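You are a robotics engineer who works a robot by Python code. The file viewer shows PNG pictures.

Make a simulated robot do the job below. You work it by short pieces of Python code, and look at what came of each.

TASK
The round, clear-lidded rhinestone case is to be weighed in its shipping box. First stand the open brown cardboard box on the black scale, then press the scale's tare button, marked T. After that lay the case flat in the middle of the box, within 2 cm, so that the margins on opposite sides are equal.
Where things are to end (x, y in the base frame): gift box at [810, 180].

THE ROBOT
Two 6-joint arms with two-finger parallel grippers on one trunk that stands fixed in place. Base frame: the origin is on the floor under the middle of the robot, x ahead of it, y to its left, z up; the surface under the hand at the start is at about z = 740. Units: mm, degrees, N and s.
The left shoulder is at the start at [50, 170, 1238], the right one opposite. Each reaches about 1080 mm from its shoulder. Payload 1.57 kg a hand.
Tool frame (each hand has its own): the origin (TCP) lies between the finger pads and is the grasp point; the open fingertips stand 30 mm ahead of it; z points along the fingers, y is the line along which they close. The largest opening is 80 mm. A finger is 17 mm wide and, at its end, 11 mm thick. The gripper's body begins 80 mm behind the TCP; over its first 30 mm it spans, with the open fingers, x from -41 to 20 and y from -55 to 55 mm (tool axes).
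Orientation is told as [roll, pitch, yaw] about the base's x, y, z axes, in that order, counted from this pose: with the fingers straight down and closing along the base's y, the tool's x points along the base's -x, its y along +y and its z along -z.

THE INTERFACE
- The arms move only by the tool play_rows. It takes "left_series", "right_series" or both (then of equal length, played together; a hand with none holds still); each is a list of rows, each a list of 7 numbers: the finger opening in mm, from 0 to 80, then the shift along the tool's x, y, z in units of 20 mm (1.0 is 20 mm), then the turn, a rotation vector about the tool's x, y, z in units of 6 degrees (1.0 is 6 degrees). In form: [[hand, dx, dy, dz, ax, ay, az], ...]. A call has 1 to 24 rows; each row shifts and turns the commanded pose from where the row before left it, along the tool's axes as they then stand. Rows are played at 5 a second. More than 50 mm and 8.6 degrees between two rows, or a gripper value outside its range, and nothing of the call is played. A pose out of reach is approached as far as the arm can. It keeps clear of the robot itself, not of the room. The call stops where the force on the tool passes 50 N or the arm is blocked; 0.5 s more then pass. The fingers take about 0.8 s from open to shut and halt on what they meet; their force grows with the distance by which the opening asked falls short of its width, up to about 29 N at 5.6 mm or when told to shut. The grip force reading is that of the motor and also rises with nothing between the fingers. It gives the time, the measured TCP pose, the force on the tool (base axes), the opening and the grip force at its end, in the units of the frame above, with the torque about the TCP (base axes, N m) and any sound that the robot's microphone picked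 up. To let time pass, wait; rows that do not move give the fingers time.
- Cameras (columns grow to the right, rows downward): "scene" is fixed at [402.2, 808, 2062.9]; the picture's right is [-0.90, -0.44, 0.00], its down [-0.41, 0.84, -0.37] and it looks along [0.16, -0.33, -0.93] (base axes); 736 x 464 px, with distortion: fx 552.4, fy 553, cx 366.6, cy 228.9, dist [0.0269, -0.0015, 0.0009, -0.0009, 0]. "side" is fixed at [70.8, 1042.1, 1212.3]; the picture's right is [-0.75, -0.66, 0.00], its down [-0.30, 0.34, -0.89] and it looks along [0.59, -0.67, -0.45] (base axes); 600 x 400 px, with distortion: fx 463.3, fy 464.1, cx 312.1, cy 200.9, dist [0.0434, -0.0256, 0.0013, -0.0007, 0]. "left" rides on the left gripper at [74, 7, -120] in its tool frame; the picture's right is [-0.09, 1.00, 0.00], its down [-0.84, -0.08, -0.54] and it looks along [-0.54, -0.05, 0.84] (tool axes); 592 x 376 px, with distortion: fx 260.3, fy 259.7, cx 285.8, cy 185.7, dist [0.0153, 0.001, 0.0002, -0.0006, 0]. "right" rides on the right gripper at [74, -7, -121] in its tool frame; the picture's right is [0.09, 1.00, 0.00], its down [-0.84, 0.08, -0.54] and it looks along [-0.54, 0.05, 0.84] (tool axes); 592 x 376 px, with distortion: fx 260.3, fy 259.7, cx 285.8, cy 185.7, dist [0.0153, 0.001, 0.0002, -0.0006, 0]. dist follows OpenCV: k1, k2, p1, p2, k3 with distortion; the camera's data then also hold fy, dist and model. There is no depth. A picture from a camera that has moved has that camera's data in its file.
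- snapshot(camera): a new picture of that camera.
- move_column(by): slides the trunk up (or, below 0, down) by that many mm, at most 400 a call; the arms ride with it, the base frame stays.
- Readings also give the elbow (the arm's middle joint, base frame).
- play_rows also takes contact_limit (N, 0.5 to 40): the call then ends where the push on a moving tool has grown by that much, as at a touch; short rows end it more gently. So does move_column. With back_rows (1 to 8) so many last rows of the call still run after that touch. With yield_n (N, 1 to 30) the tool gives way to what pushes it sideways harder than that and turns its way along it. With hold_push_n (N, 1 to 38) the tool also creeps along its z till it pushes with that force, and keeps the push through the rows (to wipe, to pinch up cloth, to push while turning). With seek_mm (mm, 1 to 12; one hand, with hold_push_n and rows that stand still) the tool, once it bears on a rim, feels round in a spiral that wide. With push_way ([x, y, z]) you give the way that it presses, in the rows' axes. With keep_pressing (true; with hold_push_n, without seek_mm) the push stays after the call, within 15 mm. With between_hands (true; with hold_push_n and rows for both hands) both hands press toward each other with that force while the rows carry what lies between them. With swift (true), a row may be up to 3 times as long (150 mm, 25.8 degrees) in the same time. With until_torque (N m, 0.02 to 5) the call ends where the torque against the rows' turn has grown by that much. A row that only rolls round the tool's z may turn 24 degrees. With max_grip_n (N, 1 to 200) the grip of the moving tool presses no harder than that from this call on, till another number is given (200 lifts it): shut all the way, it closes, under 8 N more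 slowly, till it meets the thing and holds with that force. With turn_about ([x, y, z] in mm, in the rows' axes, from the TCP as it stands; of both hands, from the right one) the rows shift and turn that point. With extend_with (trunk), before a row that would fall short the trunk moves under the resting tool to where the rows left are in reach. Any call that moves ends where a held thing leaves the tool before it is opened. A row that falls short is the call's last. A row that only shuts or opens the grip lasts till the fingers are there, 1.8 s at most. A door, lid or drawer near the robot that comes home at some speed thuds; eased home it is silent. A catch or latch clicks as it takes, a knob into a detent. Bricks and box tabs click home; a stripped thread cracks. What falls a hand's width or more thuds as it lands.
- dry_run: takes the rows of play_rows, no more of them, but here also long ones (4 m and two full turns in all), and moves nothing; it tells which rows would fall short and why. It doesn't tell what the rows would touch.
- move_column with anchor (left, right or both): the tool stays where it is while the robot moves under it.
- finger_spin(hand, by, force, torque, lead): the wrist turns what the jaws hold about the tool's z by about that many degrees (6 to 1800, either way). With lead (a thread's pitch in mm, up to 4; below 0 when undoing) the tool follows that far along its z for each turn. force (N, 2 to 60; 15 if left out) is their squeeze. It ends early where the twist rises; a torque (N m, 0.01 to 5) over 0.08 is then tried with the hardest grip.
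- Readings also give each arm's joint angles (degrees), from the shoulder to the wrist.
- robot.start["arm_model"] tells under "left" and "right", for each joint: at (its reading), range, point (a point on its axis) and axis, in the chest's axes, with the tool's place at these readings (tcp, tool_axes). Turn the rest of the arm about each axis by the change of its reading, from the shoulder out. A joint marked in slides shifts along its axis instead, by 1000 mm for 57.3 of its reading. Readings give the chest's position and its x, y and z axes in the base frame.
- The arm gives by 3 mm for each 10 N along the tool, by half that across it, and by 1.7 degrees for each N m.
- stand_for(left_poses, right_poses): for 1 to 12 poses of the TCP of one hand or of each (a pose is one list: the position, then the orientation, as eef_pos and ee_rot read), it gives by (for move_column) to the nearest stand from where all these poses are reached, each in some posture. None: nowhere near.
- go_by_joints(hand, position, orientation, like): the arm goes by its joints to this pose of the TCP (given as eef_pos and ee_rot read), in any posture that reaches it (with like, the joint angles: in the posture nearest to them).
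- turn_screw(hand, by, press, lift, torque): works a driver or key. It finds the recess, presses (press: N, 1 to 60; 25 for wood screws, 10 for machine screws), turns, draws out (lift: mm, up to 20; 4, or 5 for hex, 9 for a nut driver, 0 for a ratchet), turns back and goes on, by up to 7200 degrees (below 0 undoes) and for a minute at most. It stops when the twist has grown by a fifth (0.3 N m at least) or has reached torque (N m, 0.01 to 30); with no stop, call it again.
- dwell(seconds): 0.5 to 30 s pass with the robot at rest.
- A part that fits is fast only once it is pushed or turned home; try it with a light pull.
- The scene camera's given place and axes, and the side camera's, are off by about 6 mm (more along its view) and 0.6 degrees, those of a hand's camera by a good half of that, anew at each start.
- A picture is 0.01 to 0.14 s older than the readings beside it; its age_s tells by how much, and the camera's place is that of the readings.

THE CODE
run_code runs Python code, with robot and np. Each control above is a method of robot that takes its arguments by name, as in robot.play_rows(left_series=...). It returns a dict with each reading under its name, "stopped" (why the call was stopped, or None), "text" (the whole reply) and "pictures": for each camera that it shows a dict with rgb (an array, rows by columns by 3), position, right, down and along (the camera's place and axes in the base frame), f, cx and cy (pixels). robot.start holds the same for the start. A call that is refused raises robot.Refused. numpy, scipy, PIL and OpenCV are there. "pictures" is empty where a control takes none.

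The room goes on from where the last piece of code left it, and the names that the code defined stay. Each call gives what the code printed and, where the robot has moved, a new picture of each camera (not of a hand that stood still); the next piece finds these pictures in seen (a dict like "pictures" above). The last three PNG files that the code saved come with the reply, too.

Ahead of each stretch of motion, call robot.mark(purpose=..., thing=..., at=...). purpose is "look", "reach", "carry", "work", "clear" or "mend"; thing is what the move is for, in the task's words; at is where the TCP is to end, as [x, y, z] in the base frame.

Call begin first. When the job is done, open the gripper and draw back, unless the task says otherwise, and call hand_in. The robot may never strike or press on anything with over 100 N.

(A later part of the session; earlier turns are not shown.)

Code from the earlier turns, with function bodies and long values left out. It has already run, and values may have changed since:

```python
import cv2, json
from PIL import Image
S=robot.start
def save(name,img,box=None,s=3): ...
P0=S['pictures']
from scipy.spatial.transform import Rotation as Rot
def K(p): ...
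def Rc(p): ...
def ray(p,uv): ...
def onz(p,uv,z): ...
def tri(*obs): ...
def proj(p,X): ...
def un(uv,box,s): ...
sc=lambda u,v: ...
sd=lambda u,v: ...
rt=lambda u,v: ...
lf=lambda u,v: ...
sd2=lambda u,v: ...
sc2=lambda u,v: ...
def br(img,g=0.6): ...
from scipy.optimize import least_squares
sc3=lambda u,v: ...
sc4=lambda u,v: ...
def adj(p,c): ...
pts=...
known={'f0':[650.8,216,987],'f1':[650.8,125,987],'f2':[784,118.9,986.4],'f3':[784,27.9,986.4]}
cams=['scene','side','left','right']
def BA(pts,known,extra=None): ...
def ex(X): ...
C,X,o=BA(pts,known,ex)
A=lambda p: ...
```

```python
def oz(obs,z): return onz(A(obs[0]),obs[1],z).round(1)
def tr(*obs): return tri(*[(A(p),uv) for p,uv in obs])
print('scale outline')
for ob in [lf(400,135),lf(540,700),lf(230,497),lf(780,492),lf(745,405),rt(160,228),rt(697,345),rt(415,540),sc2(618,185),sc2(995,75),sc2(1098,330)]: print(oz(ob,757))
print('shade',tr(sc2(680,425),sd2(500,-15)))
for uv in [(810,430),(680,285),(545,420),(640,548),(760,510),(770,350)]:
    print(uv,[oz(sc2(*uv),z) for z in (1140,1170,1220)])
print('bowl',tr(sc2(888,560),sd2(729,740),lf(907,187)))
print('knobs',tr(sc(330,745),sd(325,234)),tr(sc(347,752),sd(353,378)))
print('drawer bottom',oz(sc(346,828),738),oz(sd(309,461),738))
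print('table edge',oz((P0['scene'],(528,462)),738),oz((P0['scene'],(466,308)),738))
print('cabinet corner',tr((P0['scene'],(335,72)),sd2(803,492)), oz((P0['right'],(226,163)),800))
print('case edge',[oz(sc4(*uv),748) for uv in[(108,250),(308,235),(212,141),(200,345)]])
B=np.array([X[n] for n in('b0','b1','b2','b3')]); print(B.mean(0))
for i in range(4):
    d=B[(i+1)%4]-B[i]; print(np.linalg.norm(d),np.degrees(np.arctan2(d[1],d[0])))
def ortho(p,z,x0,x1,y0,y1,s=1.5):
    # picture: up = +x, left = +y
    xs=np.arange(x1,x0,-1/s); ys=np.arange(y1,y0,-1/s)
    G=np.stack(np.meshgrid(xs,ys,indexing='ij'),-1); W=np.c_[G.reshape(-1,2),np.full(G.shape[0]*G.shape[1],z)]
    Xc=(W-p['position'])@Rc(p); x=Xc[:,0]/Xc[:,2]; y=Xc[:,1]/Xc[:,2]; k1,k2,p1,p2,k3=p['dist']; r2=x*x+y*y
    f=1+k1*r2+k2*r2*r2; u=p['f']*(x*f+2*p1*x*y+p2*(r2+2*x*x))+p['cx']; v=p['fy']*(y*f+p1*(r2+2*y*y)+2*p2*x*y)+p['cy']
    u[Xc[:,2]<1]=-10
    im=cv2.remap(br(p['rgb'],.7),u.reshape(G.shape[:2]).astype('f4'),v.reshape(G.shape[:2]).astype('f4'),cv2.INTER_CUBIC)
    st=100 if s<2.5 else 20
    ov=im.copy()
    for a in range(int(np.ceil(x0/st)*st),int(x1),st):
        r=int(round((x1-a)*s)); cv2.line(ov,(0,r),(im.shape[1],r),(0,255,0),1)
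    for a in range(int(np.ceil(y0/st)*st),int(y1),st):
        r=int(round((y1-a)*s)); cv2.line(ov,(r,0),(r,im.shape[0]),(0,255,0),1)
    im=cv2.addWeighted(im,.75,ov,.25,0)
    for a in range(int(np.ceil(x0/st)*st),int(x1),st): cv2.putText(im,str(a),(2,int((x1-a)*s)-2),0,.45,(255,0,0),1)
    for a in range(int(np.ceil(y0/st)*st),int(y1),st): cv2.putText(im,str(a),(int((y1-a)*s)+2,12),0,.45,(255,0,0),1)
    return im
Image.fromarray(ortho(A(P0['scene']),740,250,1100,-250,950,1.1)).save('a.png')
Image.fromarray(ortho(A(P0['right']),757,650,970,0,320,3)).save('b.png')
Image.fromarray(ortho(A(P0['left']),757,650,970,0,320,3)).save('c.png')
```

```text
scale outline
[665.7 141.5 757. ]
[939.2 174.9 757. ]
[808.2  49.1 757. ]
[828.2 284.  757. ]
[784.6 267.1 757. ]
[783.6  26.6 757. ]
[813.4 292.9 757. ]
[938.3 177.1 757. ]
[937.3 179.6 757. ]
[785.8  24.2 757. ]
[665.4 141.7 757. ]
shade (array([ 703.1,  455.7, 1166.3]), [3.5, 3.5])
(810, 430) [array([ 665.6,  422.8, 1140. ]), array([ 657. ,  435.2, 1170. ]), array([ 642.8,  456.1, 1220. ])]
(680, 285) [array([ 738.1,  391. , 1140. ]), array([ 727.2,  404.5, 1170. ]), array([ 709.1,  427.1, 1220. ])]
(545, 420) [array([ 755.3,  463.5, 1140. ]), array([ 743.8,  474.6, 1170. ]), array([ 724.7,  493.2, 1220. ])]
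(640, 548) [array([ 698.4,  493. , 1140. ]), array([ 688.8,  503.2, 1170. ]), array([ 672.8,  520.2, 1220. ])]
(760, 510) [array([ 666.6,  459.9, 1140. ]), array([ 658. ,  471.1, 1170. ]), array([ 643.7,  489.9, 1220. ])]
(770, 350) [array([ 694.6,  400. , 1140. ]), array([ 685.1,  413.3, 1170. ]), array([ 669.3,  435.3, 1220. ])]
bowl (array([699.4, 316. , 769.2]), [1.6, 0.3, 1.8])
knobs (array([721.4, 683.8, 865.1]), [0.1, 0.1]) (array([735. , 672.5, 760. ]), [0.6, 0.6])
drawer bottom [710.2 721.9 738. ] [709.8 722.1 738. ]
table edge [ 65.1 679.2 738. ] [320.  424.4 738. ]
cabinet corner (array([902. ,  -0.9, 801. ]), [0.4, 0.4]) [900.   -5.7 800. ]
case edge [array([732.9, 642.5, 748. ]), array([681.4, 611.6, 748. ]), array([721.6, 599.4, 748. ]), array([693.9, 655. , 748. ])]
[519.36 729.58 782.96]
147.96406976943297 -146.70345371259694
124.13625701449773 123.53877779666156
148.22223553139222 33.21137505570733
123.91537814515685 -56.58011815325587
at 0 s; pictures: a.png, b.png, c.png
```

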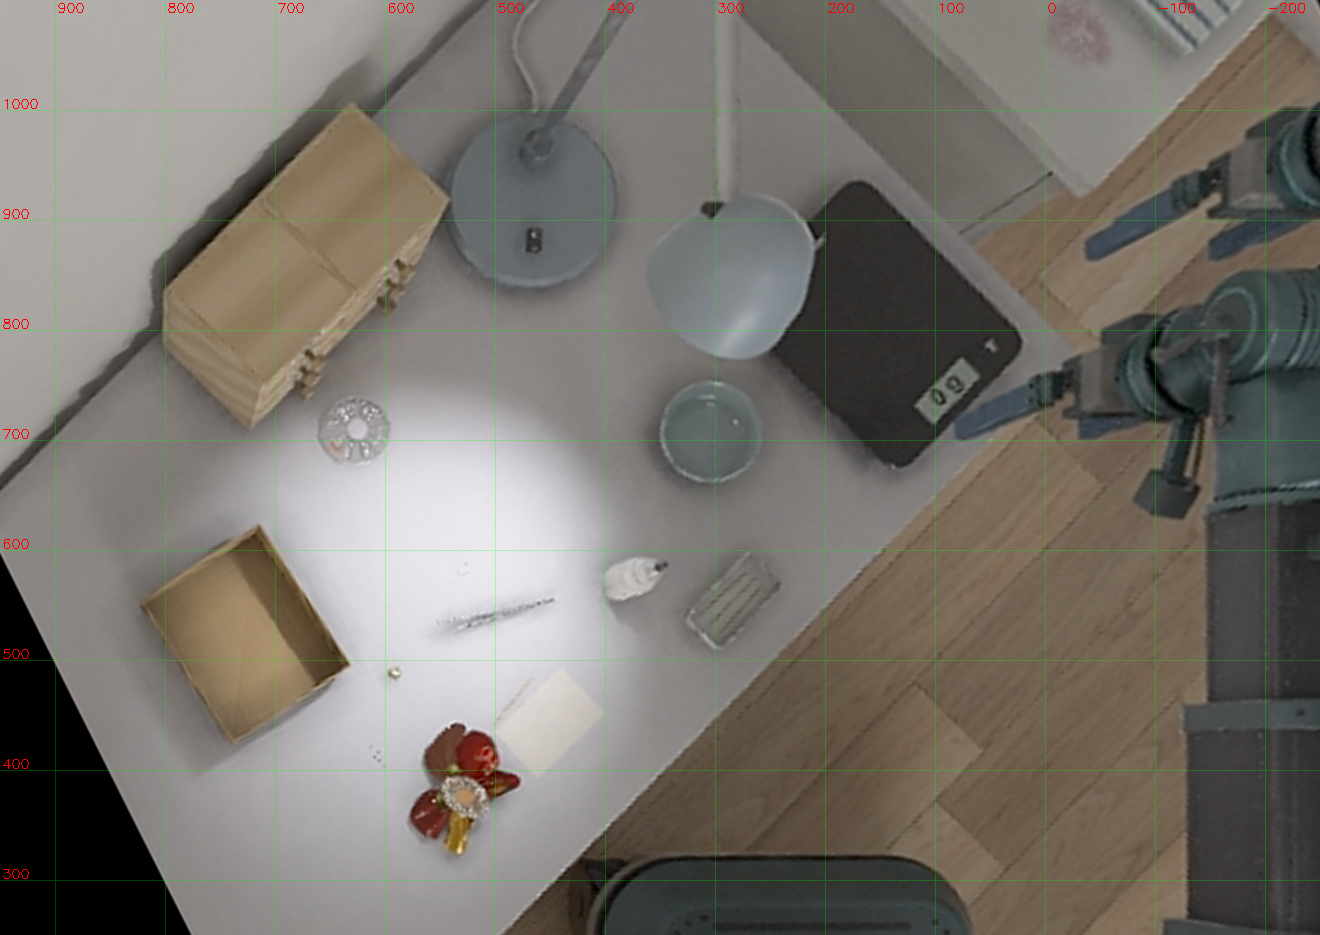

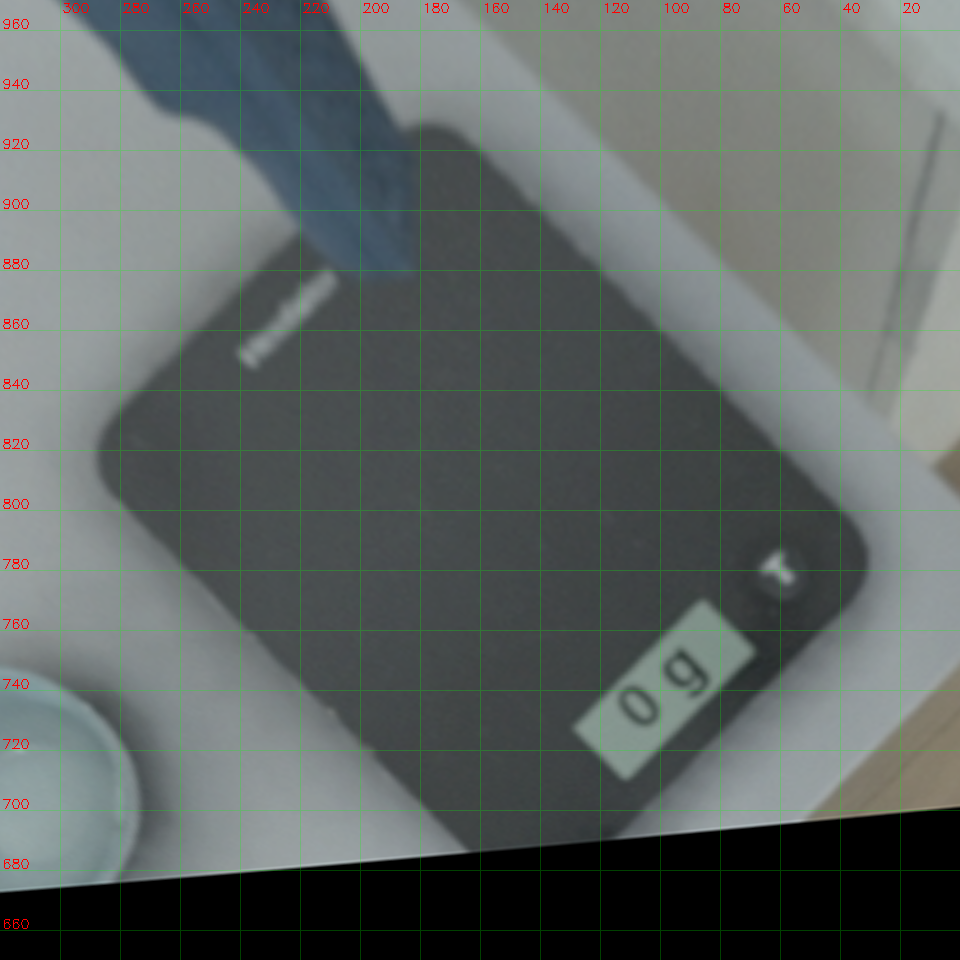

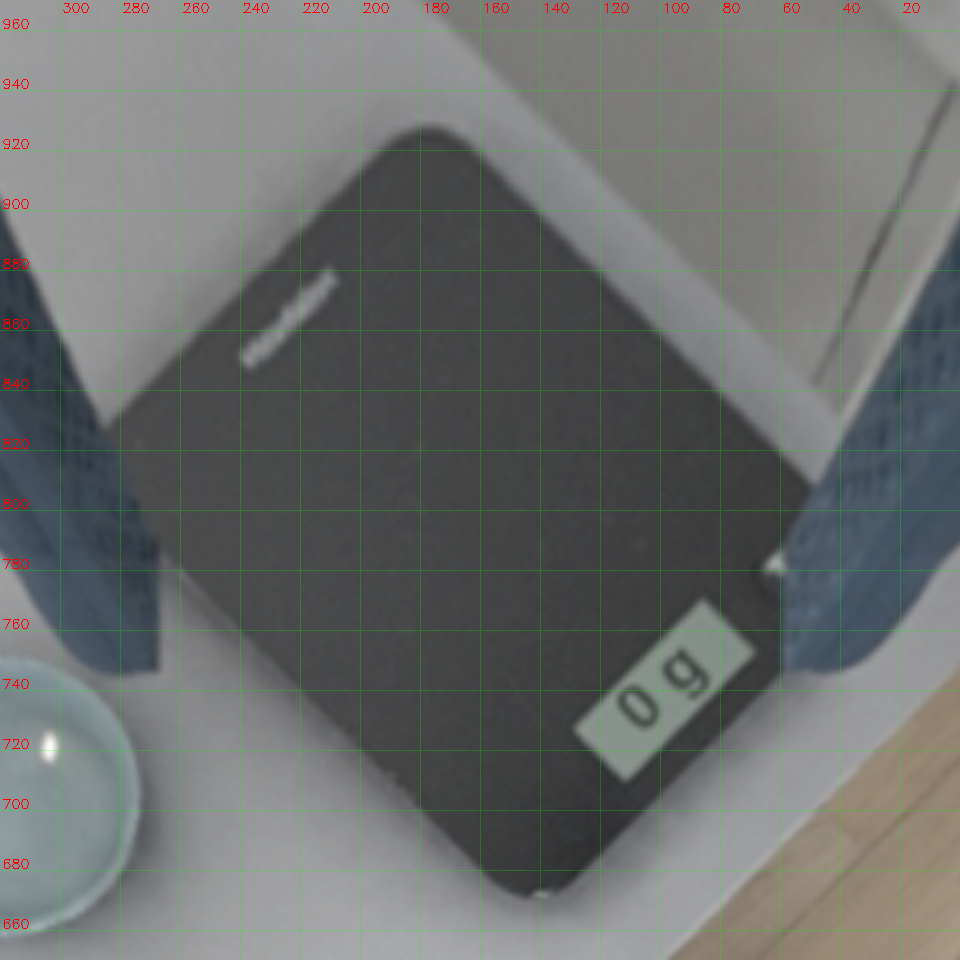

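```python
from scipy.interpolate import CubicSpline
R0=np.diag([-1.,1,-1])
def Rt(rpy): return Rot.from_euler('xyz',rpy,degrees=True).as_matrix()@R0
st=dict(S)
def upd(r,show=True):
    st.update({k:v for k,v in r.items() if k!='pictures'})
    if show: print(r['text'])
    return r
def ease(n,ramp=3):
    w=np.array([min(1,(i+1)/(ramp+.5),(n-i)/(ramp+.5)) for i in range(n)]); return np.cumsum(w)/w.sum()
def plan(hand,vias,yaw,g0,g1,n=None,step=40,gspan=(0,1)):
    p=np.array(st[hand+'_eef_pos'],float); rpy=np.array(st[hand+'_ee_rot'],float)
    W=np.array([p[:2]]+[v[:2] for v in vias],float)
    t=np.r_[0,np.cumsum(np.linalg.norm(np.diff(W,axis=0),axis=1))]
    D=CubicSpline(t,W,bc_type='natural')(np.linspace(0,t[-1],400))
    L=np.r_[0,np.cumsum(np.linalg.norm(np.diff(D,axis=0),axis=1))]
    if n is None: n=int(max(np.ceil(L[-1]/step),np.ceil(abs(yaw-rpy[2])/7))+3)
    rows=[];path=[];R=Rt(rpy);q=p.copy()
    for i,s in enumerate(ease(n)):
        q2=np.array([np.interp(s*L[-1],L,D[:,0]),np.interp(s*L[-1],L,D[:,1]),p[2]])
        R2=Rt(rpy*(1-s)+s*np.array([0,0,yaw]))
        g=g0+(g1-g0)*np.clip(((i+1)/n-gspan[0])/(gspan[1]-gspan[0]),0,1)
        rows.append([float(g)]+list(map(float,R.T@(q2-q)/20))+list(map(float,Rot.from_matrix(R.T@R2).as_rotvec(degrees=True)/6)))
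        q,R=q2,R2; path.append(q2)
    return rows,np.array(path)
SH=np.array([51.,171]); LAMP=np.array([700.,457])
def lampclear(path):
    out=[]
    for q in path:
        d=q[:2]-SH; t=np.clip((LAMP-SH)@d/(d@d),0,1); out.append(np.linalg.norm(SH+t*d-LAMP)-57)
    return np.round(out)
gb=(X['b0']+X['b1'])/2; print(gb)
rl,pl=plan('left',[(525,420),gb[:2]+[-.5,.8]],33.3,80,40)
rr,pr=plan('right',[(600,-170)],0,80,80,n=len(rl))
print(len(rl),pl,lampclear(pl))
print(robot.dry_run(left_series=rl,right_series=rr)['text'])
```

```text
[553.57 677.85 782.9 ]
17 [[ 644.71  179.38 1016.9 ]
 [ 632.57  197.16 1016.9 ]
 [ 614.59  223.99 1016.9 ]
 [ 594.28  255.72 1016.9 ]
 [ 575.15  288.18 1016.9 ]
 [ 557.77  321.61 1016.9 ]
 [ 542.83  356.19 1016.9 ]
 [ 531.15  392.   1016.9 ]
 [ 523.62  428.89 1016.9 ]
 [ 520.61  466.43 1016.9 ]
 [ 521.41  504.09 1016.9 ]
 [ 525.17  541.57 1016.9 ]
 [ 531.11  578.78 1016.9 ]
 [ 538.54  615.72 1016.9 ]
 [ 545.64  647.22 1016.9 ]
 [ 550.58  668.18 1016.9 ]
 [ 553.07  678.65 1016.9 ]] [226. 211. 191. 170. 153. 139. 130. 124. 122. 123. 128. 137. 151. 169.
 187. 198. 203.]
every row is in reach
at 0 s; pictures: scene, side
```

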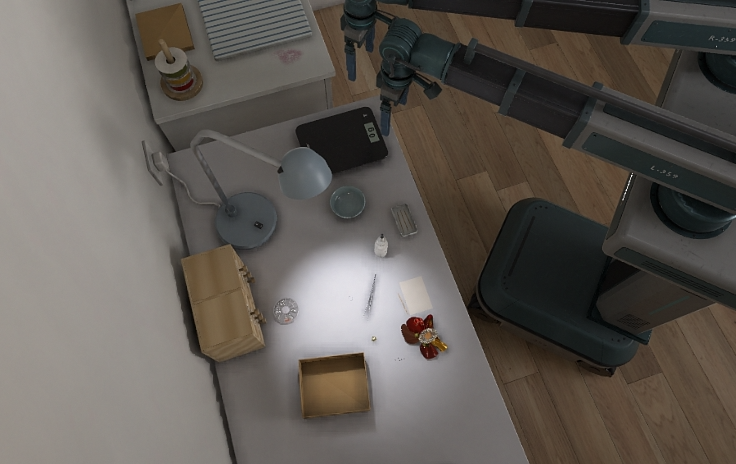

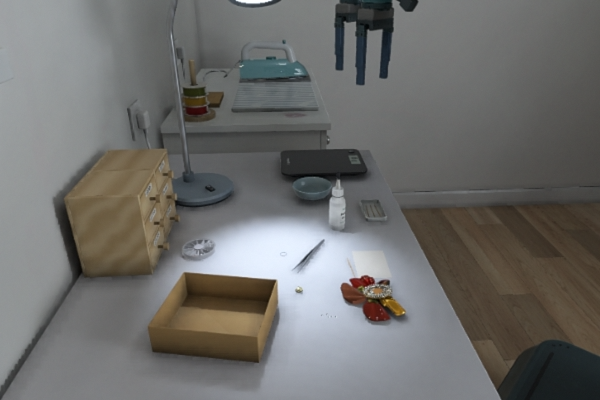

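```python
robot.mark(purpose='reach',thing='open brown cardboard box',at=[553,678.6,782])
r=upd(robot.play_rows(left_series=rl,right_series=rr))
def snap(c):
    p=robot.snapshot(camera=c)['pictures'][c]; p['name']=c; return p
P1={c:snap(c) for c in('left','scene','side')}
Image.fromarray(ortho(A(P1['left']),783,400,780,560,860,3)).save('a.png')
save('b.png',P1['left']['rgb'],None,2.5)
```

```text
t: 4.8
left_eef_pos: [552.0, 676.8, 1015.6]
left_ee_rot: [-0.1, 0.1, 33.2]
left_ft_force: [-0.4, 0.0, 0.1]
left_torque: [0.01, -0.04, 0.0]
left_grip_width: 39.3
left_grip_force: 0.1
left_joint angles: [45.4, 0.0, 9.3, 8.6, 0.1, -90.1, -12.2]
left_elbow: [481.6, 608.1, 1239.6]
right_eef_pos: [599.9, -169.5, 1017.3]
right_ee_rot: [-0.1, 0.1, 0.0]
right_ft_force: [0.5, 0.3, 0.2]
right_torque: [0.03, -0.01, 0.01]
right_grip_width: 80.0
right_grip_force: 0.0
right_joint angles: [0.1, 0.0, 4.2, 4.3, 0.0, -90.0, -0.1]
right_elbow: [499.2, -171.4, 1237.0]
left joints allow a turn about the tool's z of: [160.0, -180.0]
right joints allow a turn about the tool's z of: [170.0, -170.0]
trunk travel left (down, up): [-743.0, 227.0]
chest position: [1.8, 1.8, 1237.6]
chest axes: [[1.0, 0.0, -0.0012], [0.0, 1.0, -0.0008], [0.0012, 0.0008, 1.0]]
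at 5 s; pictures: scene, right, left, side, a.png, b.png
```

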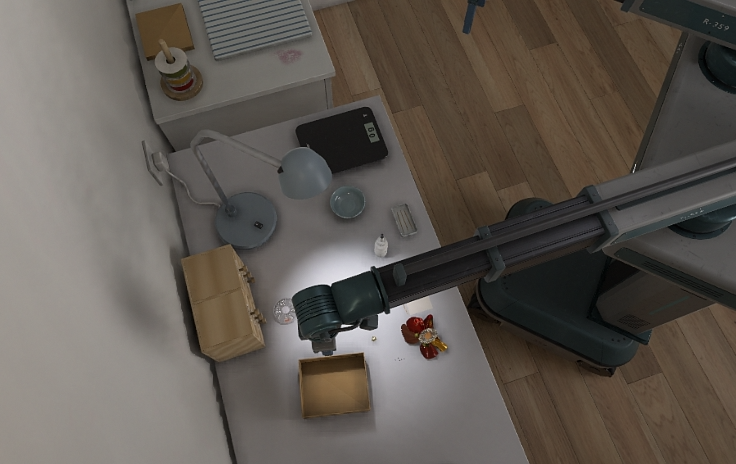

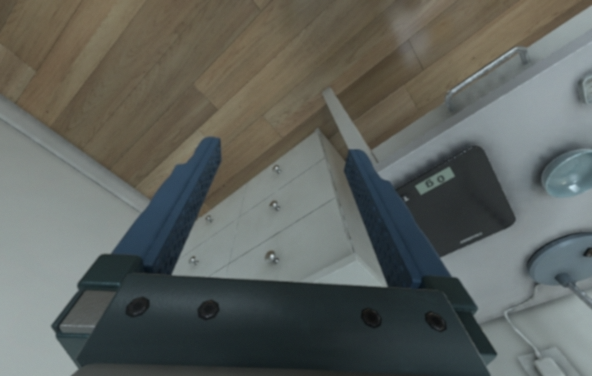

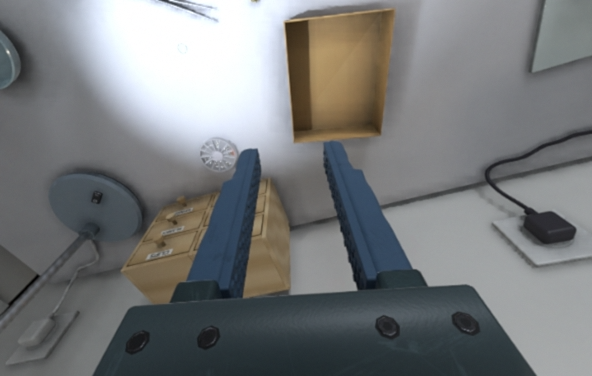

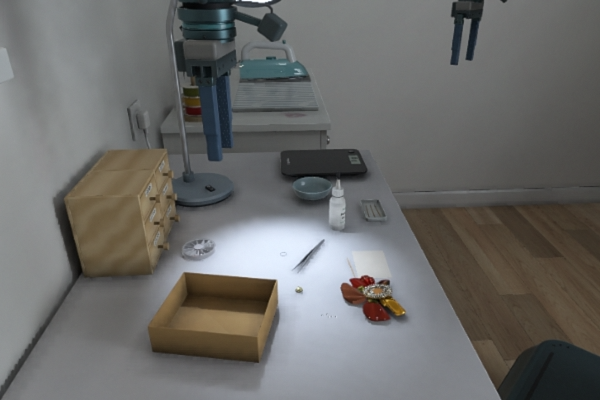

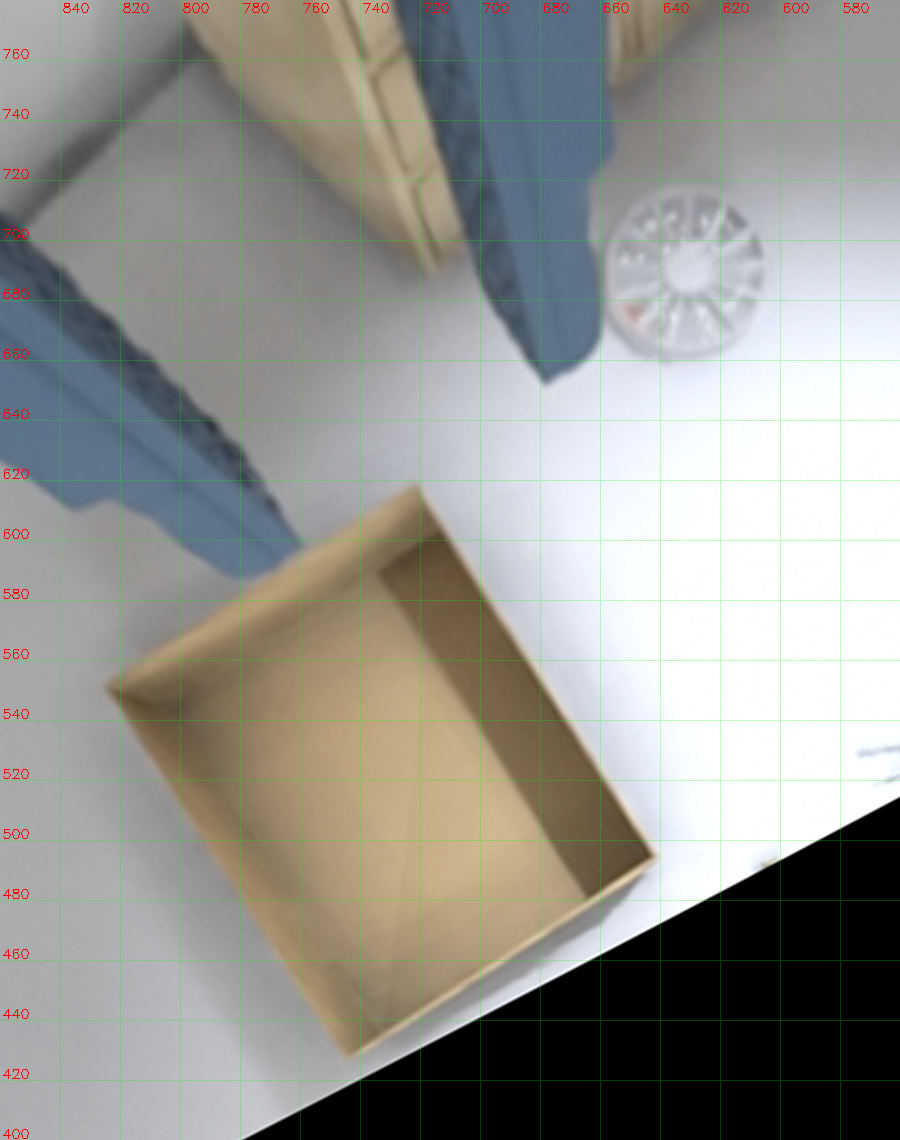

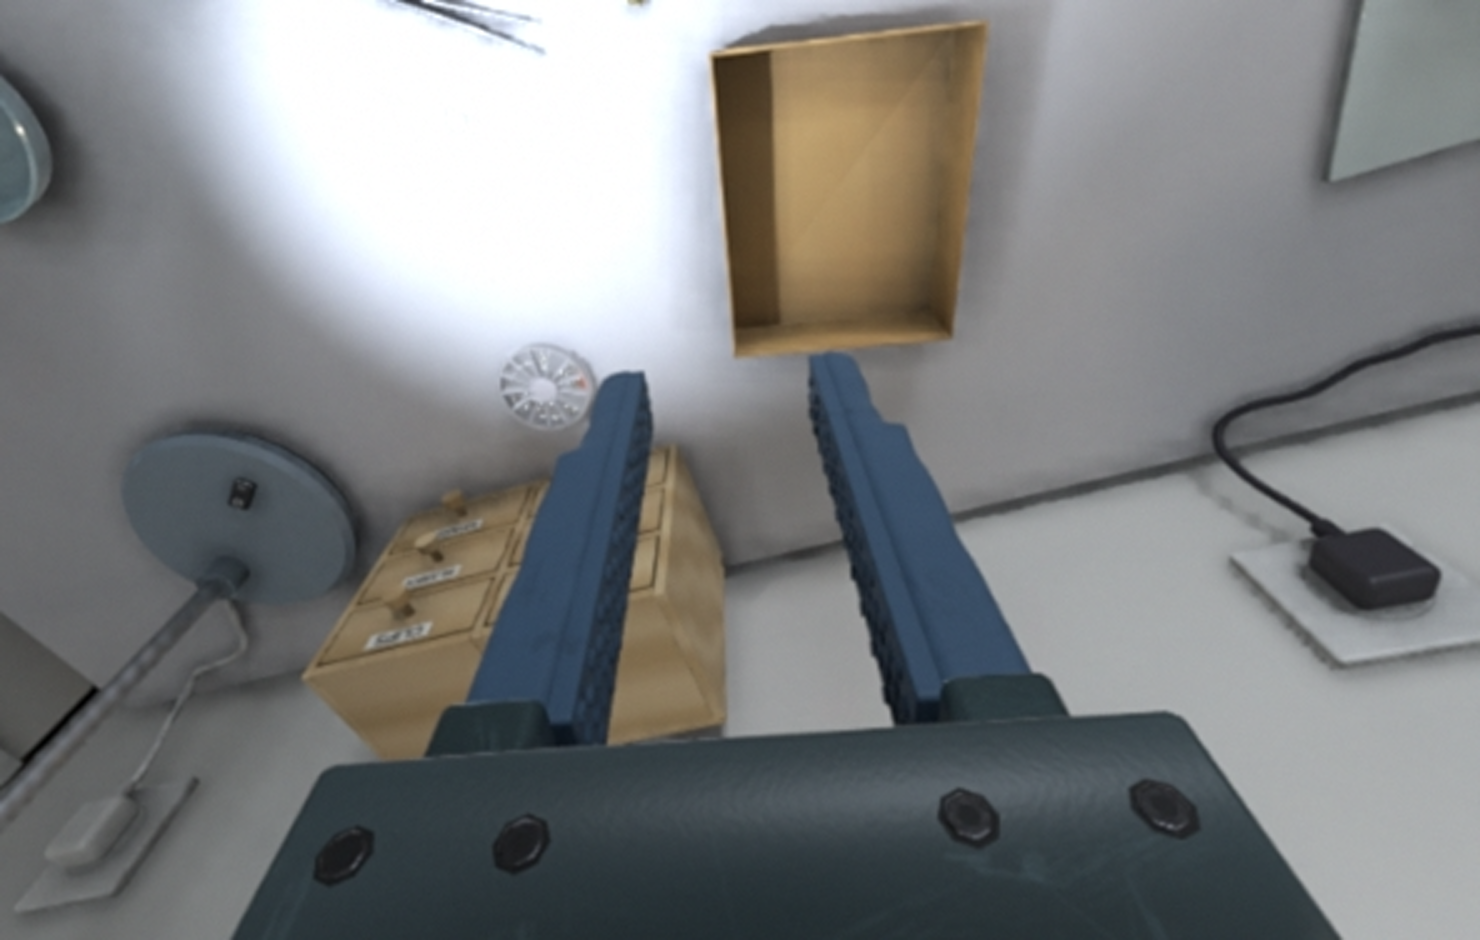

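```python
r=upd(robot.move_column(by=-233))
P2={c:snap(c) for c in('left','scene','side')}
save('a.png',P2['side']['rgb'],(120,200,340,380),4)
```

```text
t: 8.0
left_eef_pos: [550.6, 678.2, 783.7]
left_ee_rot: [-0.1, 0.1, 33.3]
left_ft_force: [-0.3, -0.4, -0.4]
left_torque: [-0.01, 0.01, -0.01]
left_grip_width: 39.3
left_grip_force: 0.0
left_joint angles: [45.5, 0.0, 9.3, 8.6, 0.1, -90.0, -12.2]
left_elbow: [479.8, 605.2, 1006.7]
right_eef_pos: [598.2, -170.1, 783.9]
right_ee_rot: [-0.1, 0.1, 0.0]
right_ft_force: [-0.7, -0.4, 0.0]
right_torque: [-0.01, 0.01, -0.01]
right_grip_width: 80.0
right_grip_force: 0.0
right_joint angles: [0.1, 0.0, 4.2, 4.3, 0.0, -90.0, -0.1]
right_elbow: [496.7, -168.6, 1007.1]
trunk travel left (down, up): [-510.0, 460.0]
chest position: [1.8, 1.1, 1005.4]
chest axes: [[1.0, 0.0, -0.0011], [0.0, 1.0, -0.0008], [0.0011, 0.0008, 1.0]]
at 8 s; pictures: scene, right, left, side, a.png
```

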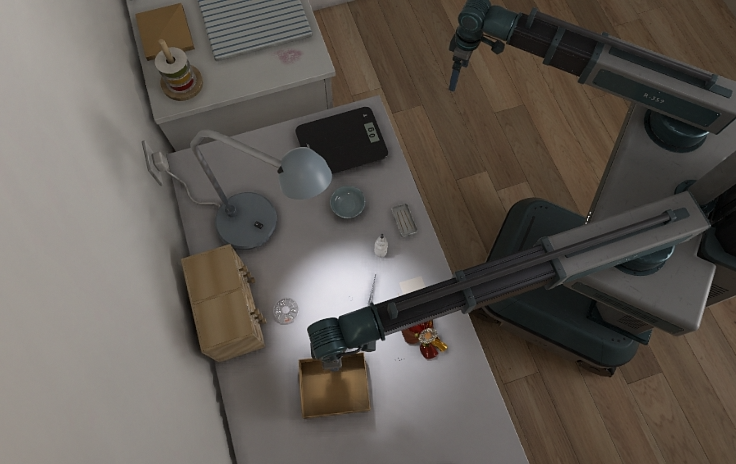

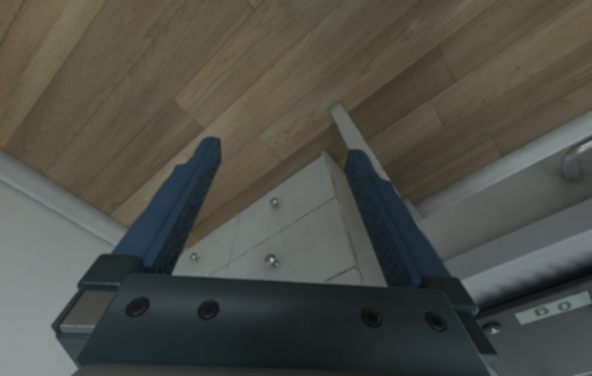

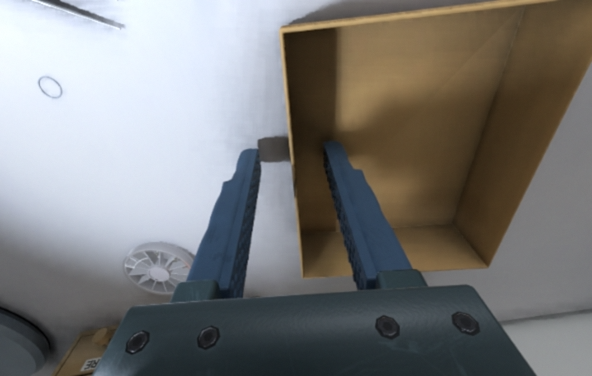

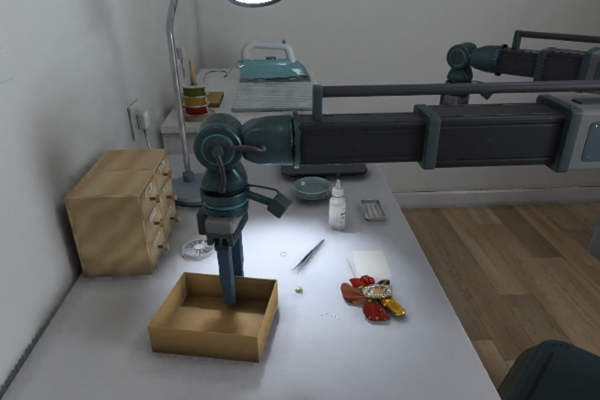

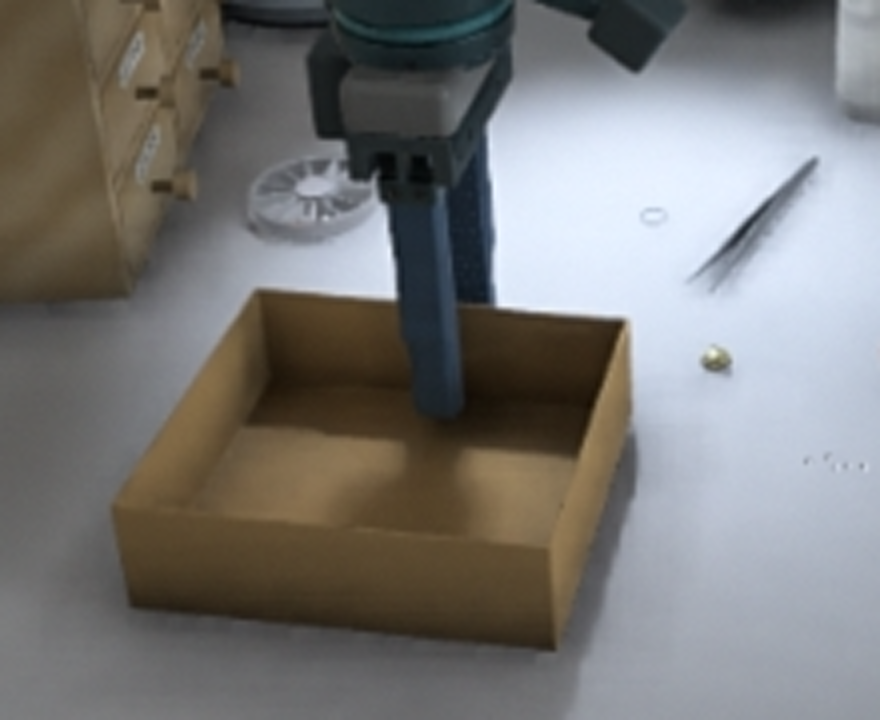

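```python
r=upd(robot.play_rows(left_series=[[0,0,0,0,0,0,0]]),False)
print(r['stopped'],r['left_grip_width'],r['left_grip_force'],r['left_ft_force'],r['left_eef_pos'])
P3={c:snap(c) for c in('left',)}
if r['left_grip_force']>10 and r['left_grip_width']<5:
    robot.mark(purpose='carry',thing='open brown cardboard box',at=[854,132,803])
    r=upd(robot.move_column(by=155))
    P4={c:snap(c) for c in('left','scene','side')}
save('a.png',P3['left']['rgb'],None,2)
```

```text
None 0.6 29.1 [0.4, -0.2, 0.0] [551.1, 678.2, 783.8]
t: 11.0
left_eef_pos: [551.1, 679.5, 938.5]
left_ee_rot: [-0.2, 0.2, 33.3]
left_ft_force: [-1.0, 0.5, -0.6]
left_torque: [0.0, 0.03, 0.02]
left_grip_width: 0.5
left_grip_force: 29.1
left_joint angles: [45.4, 0.0, 9.3, 8.6, 0.1, -90.1, -12.2]
left_elbow: [480.6, 605.6, 1160.1]
right_eef_pos: [599.3, -170.6, 939.8]
right_ee_rot: [-0.1, 0.1, 0.0]
right_ft_force: [-0.5, -0.6, 0.5]
right_torque: [0.02, -0.02, -0.01]
right_grip_width: 80.0
right_grip_force: 0.0
right_joint angles: [0.1, 0.0, 4.2, 4.3, 0.0, -90.0, -0.2]
right_elbow: [495.8, -171.3, 1161.1]
trunk travel left (down, up): [-665.0, 305.0]
chest position: [2.5, 1.3, 1159.0]
chest axes: [[1.0, 0.0, -0.0013], [0.0, 1.0, -0.0008], [0.0013, 0.0008, 1.0]]
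at 11 s; pictures: scene, right, left, side, a.png
```

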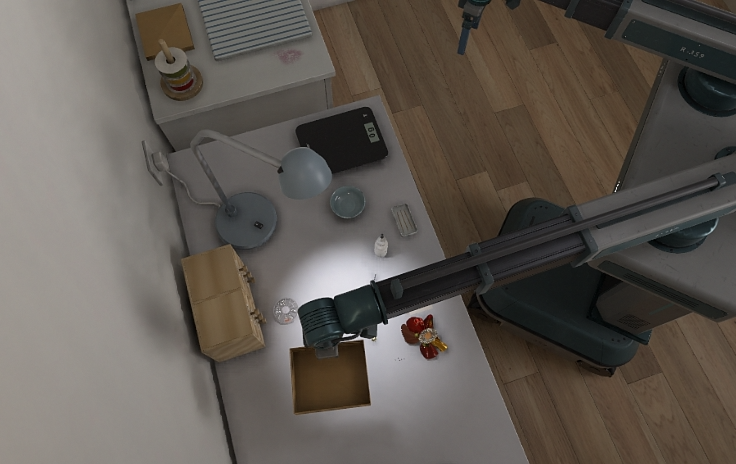

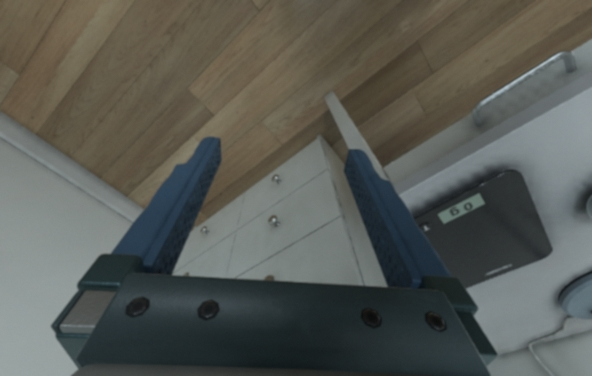

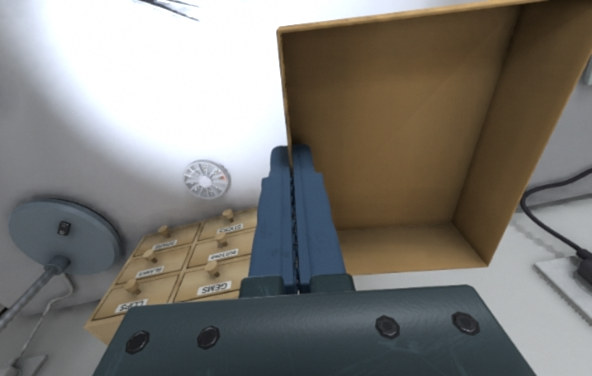

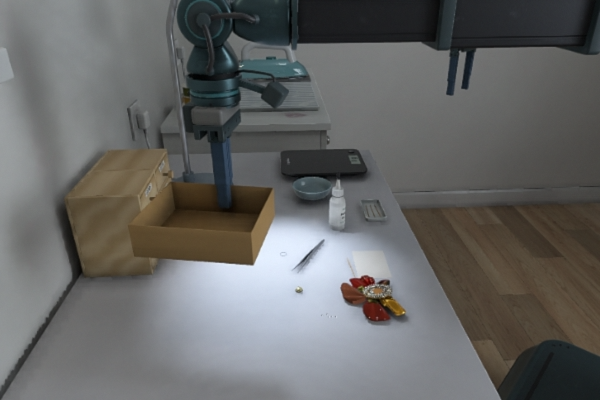

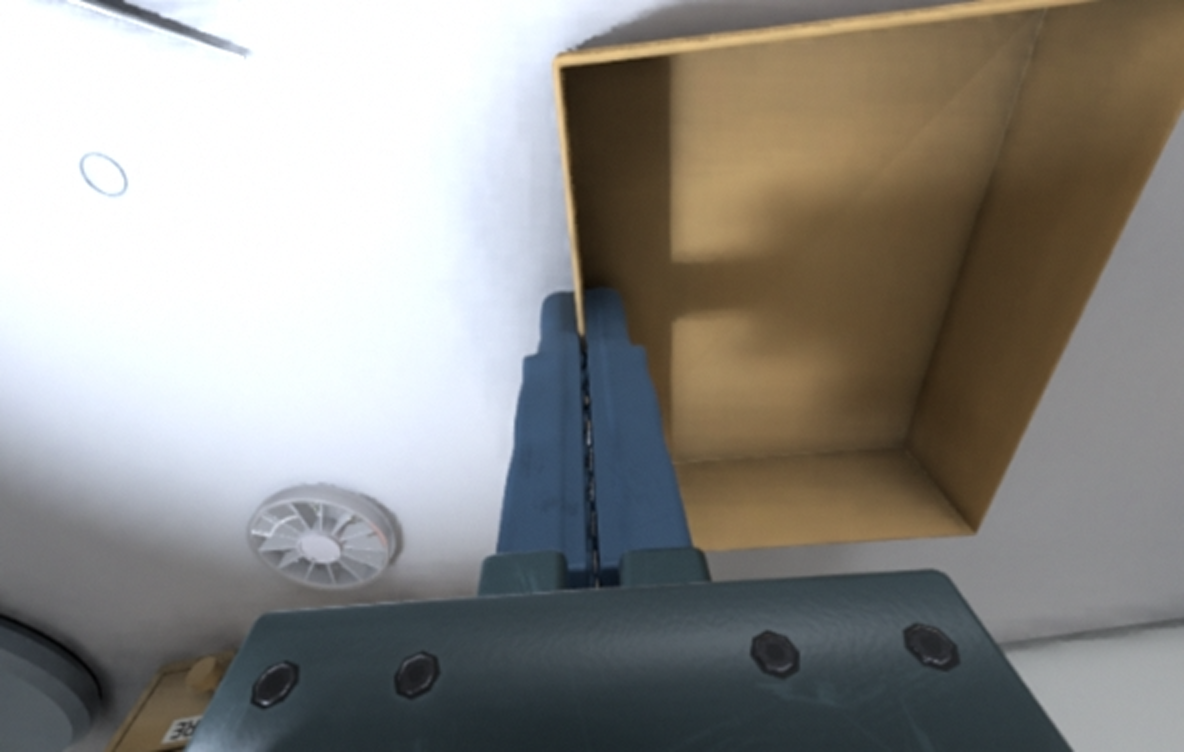

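```python
p=A(P3['left'])
c1=onz(p,un((555,56),(0,0),2),783); c3=onz(p,un((977,533),(0,0),2),783); print(c1,c3,(c1+c3)/2,np.linalg.norm(c1-c3))
rl,pl=plan('left',[(522,450),(625,265),(853,132)],45,0,0,step=40)
print(len(rl),pl,lampclear(pl))
print(robot.dry_run(left_series=rl)['text'])
```

```text
[493.62 640.16 783.  ] [550.48 826.53 783.  ] [522.05 733.34 783.  ] 194.85080939498812
21 [[548.21 668.82 938.5 ]
 [542.5  647.43 938.5 ]
 [534.4  615.23 938.5 ]
 [526.28 577.35 938.5 ]
 [520.49 539.05 938.5 ]
 [518.12 500.4  938.5 ]
 [520.27 461.75 938.5 ]
 [527.83 423.79 938.5 ]
 [540.5  387.21 938.5 ]
 [557.47 352.41 938.5 ]
 [578.14 319.66 938.5 ]
 [602.05 289.2  938.5 ]
 [628.89 261.29 938.5 ]
 [658.37 236.17 938.5 ]
 [689.94 213.75 938.5 ]
 [723.08 193.69 938.5 ]
 [757.31 175.56 938.5 ]
 [792.26 158.85 938.5 ]
 [822.56 145.26 938.5 ]
 [842.85 136.4  938.5 ]
 [853.   132.   938.5 ]] [200. 189. 172. 154. 140. 130. 123. 118. 117. 120. 127. 137. 151. 168.
 186. 207. 225. 240. 250. 257. 260.]
every row is in reach
at 11 s; pictures: scene, side
```

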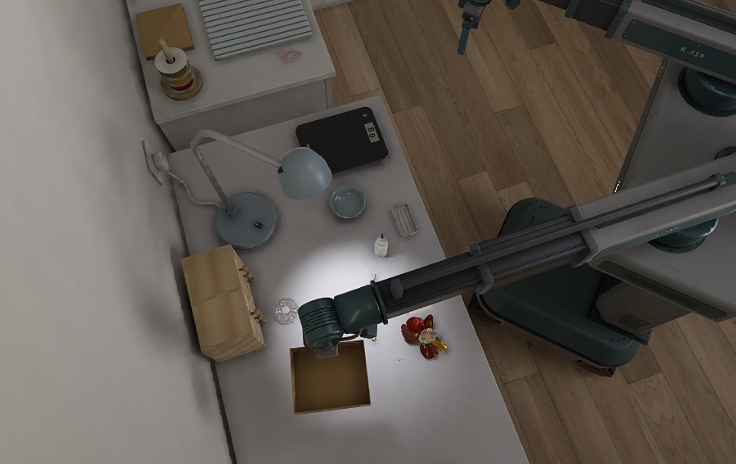

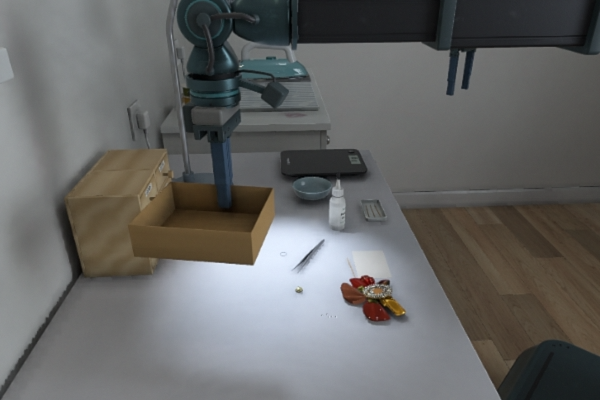

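```python
rl,pl=plan('left',[(520,450),(623,265),(852,131)],45,0,0,step=40)
robot.mark(purpose='carry',thing='open brown cardboard box',at=[852,131,803])
r=upd(robot.play_rows(left_series=rl))
P5={c:snap(c) for c in('left','scene','side','right')}
save('a.png',br(P5['side']['rgb']),(230,60,400,200),6)
save('b.png',br(P5['left']['rgb']),None,2)
```

```text
t: 13.5
left_eef_pos: [549.8, 368.6, 939.5]
left_ee_rot: [0.2, 0.0, 38.7]
left_ft_force: [0.7, 0.1, 0.3]
left_torque: [-0.02, 0.0, 0.0]
left_grip_width: 0.5
left_grip_force: 28.1
left_joint angles: [21.8, 0.0, 4.2, 3.6, -0.1, -90.1, 16.9]
left_elbow: [455.6, 329.9, 1160.5]
left hand out of reach, approached as far as the arm can: row 10 (row 10: the arm can't take that pose from this posture; short by 20.0 mm and 0.0 degrees)
right_eef_pos: [599.1, -170.9, 939.8]
right_ee_rot: [0.0, 0.1, 0.0]
right_ft_force: [-0.4, 1.0, -0.2]
right_torque: [-0.02, -0.01, -0.06]
right_grip_width: 80.0
right_grip_force: 0.0
right_joint angles: [0.1, 0.0, 4.2, 4.3, 0.0, -90.0, -0.2]
right_elbow: [495.8, -171.3, 1161.1]
left joints allow a turn about the tool's z of: [180.0, -150.0]
trunk travel left (down, up): [-665.0, 305.0]
chest position: [2.3, 0.8, 1159.0]
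chest axes: [[1.0, 0.0001, -0.0011], [-0.0001, 1.0, -0.0004], [0.0011, 0.0004, 1.0]]
at 13 s; pictures: scene, left, side, a.png, b.png
```

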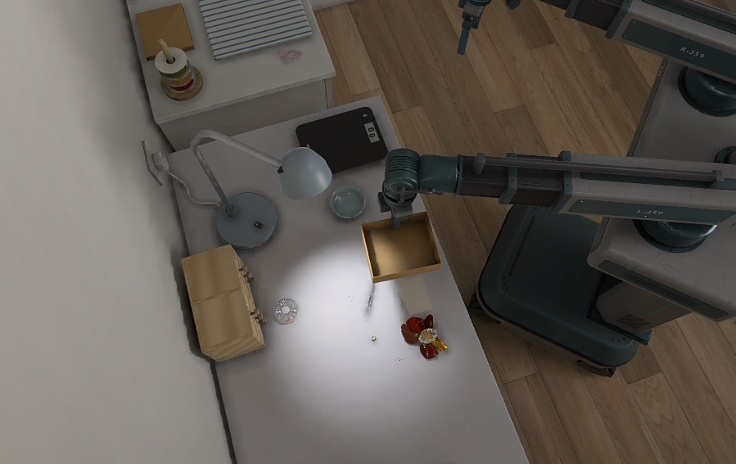

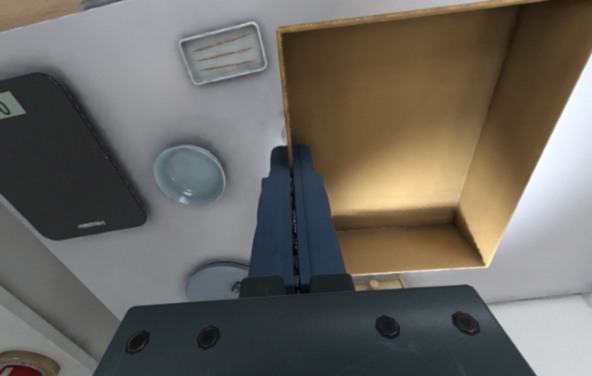

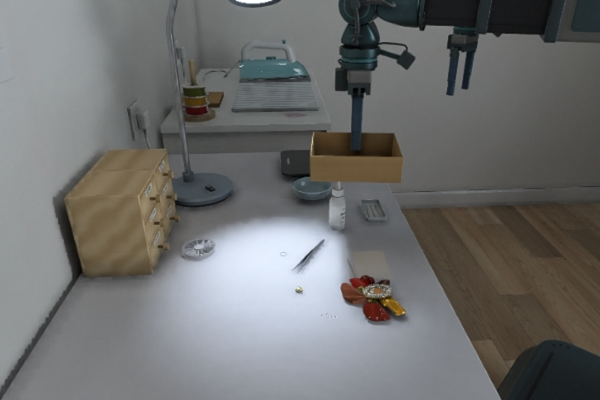

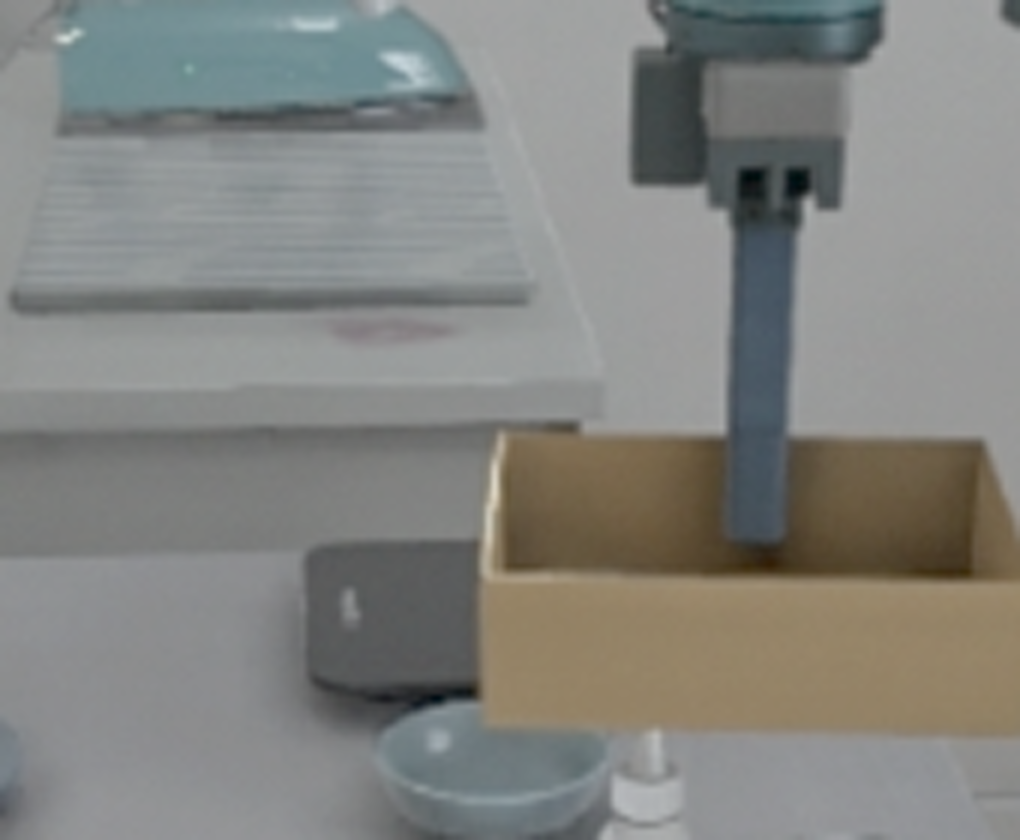

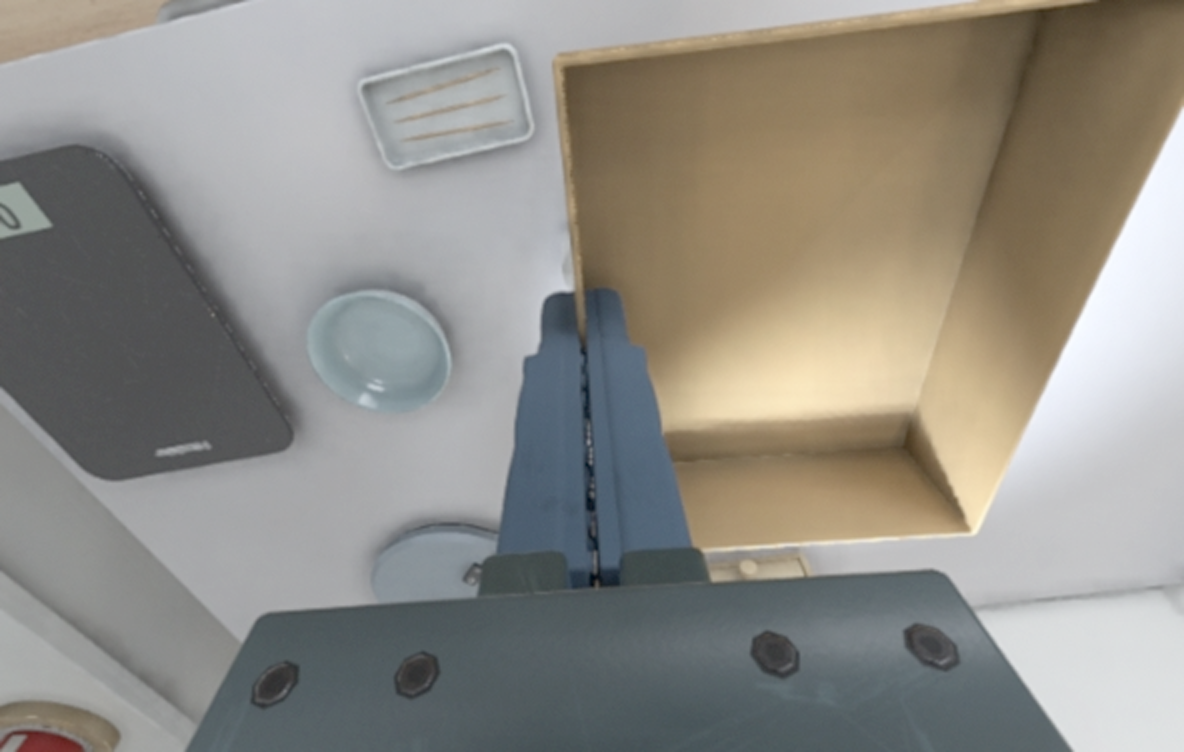

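```python
def ok(rows): return 'every row is in reach' in robot.dry_run(left_series=rows)['text']
rl,pl=plan('left',[(640,255),(852,131)],45,0,0,step=40)
print(len(rl),lampclear(pl))
def band(rows,k,i0=0,ds=np.arange(-2.4,2.41,.2)):
    good=[]
    for d in ds:
        t=[list(x) for x in rows[:k]]
        for x in t[i0:]: x[3]+=d/20/(k-i0)
        if ok(t): good.append(d)
    return (min(good),max(good)) if good else None
import time; t0=time.time()
for k in (1,len(rl)//2,len(rl)): print(k,band(rl,k))
print(time.time()-t0)
```

```text
13 [117. 118. 124. 136. 151. 169. 188. 209. 226. 241. 251. 258. 261.]
1 (np.float64(-1.5999999999999992), np.float64(2.4000000000000044))
6 (np.float64(-0.7999999999999985), np.float64(2.4000000000000044))
13 (np.float64(1.6000000000000036), np.float64(2.4000000000000044))
6.504444122314453
at 13 s; pictures: scene, side
```

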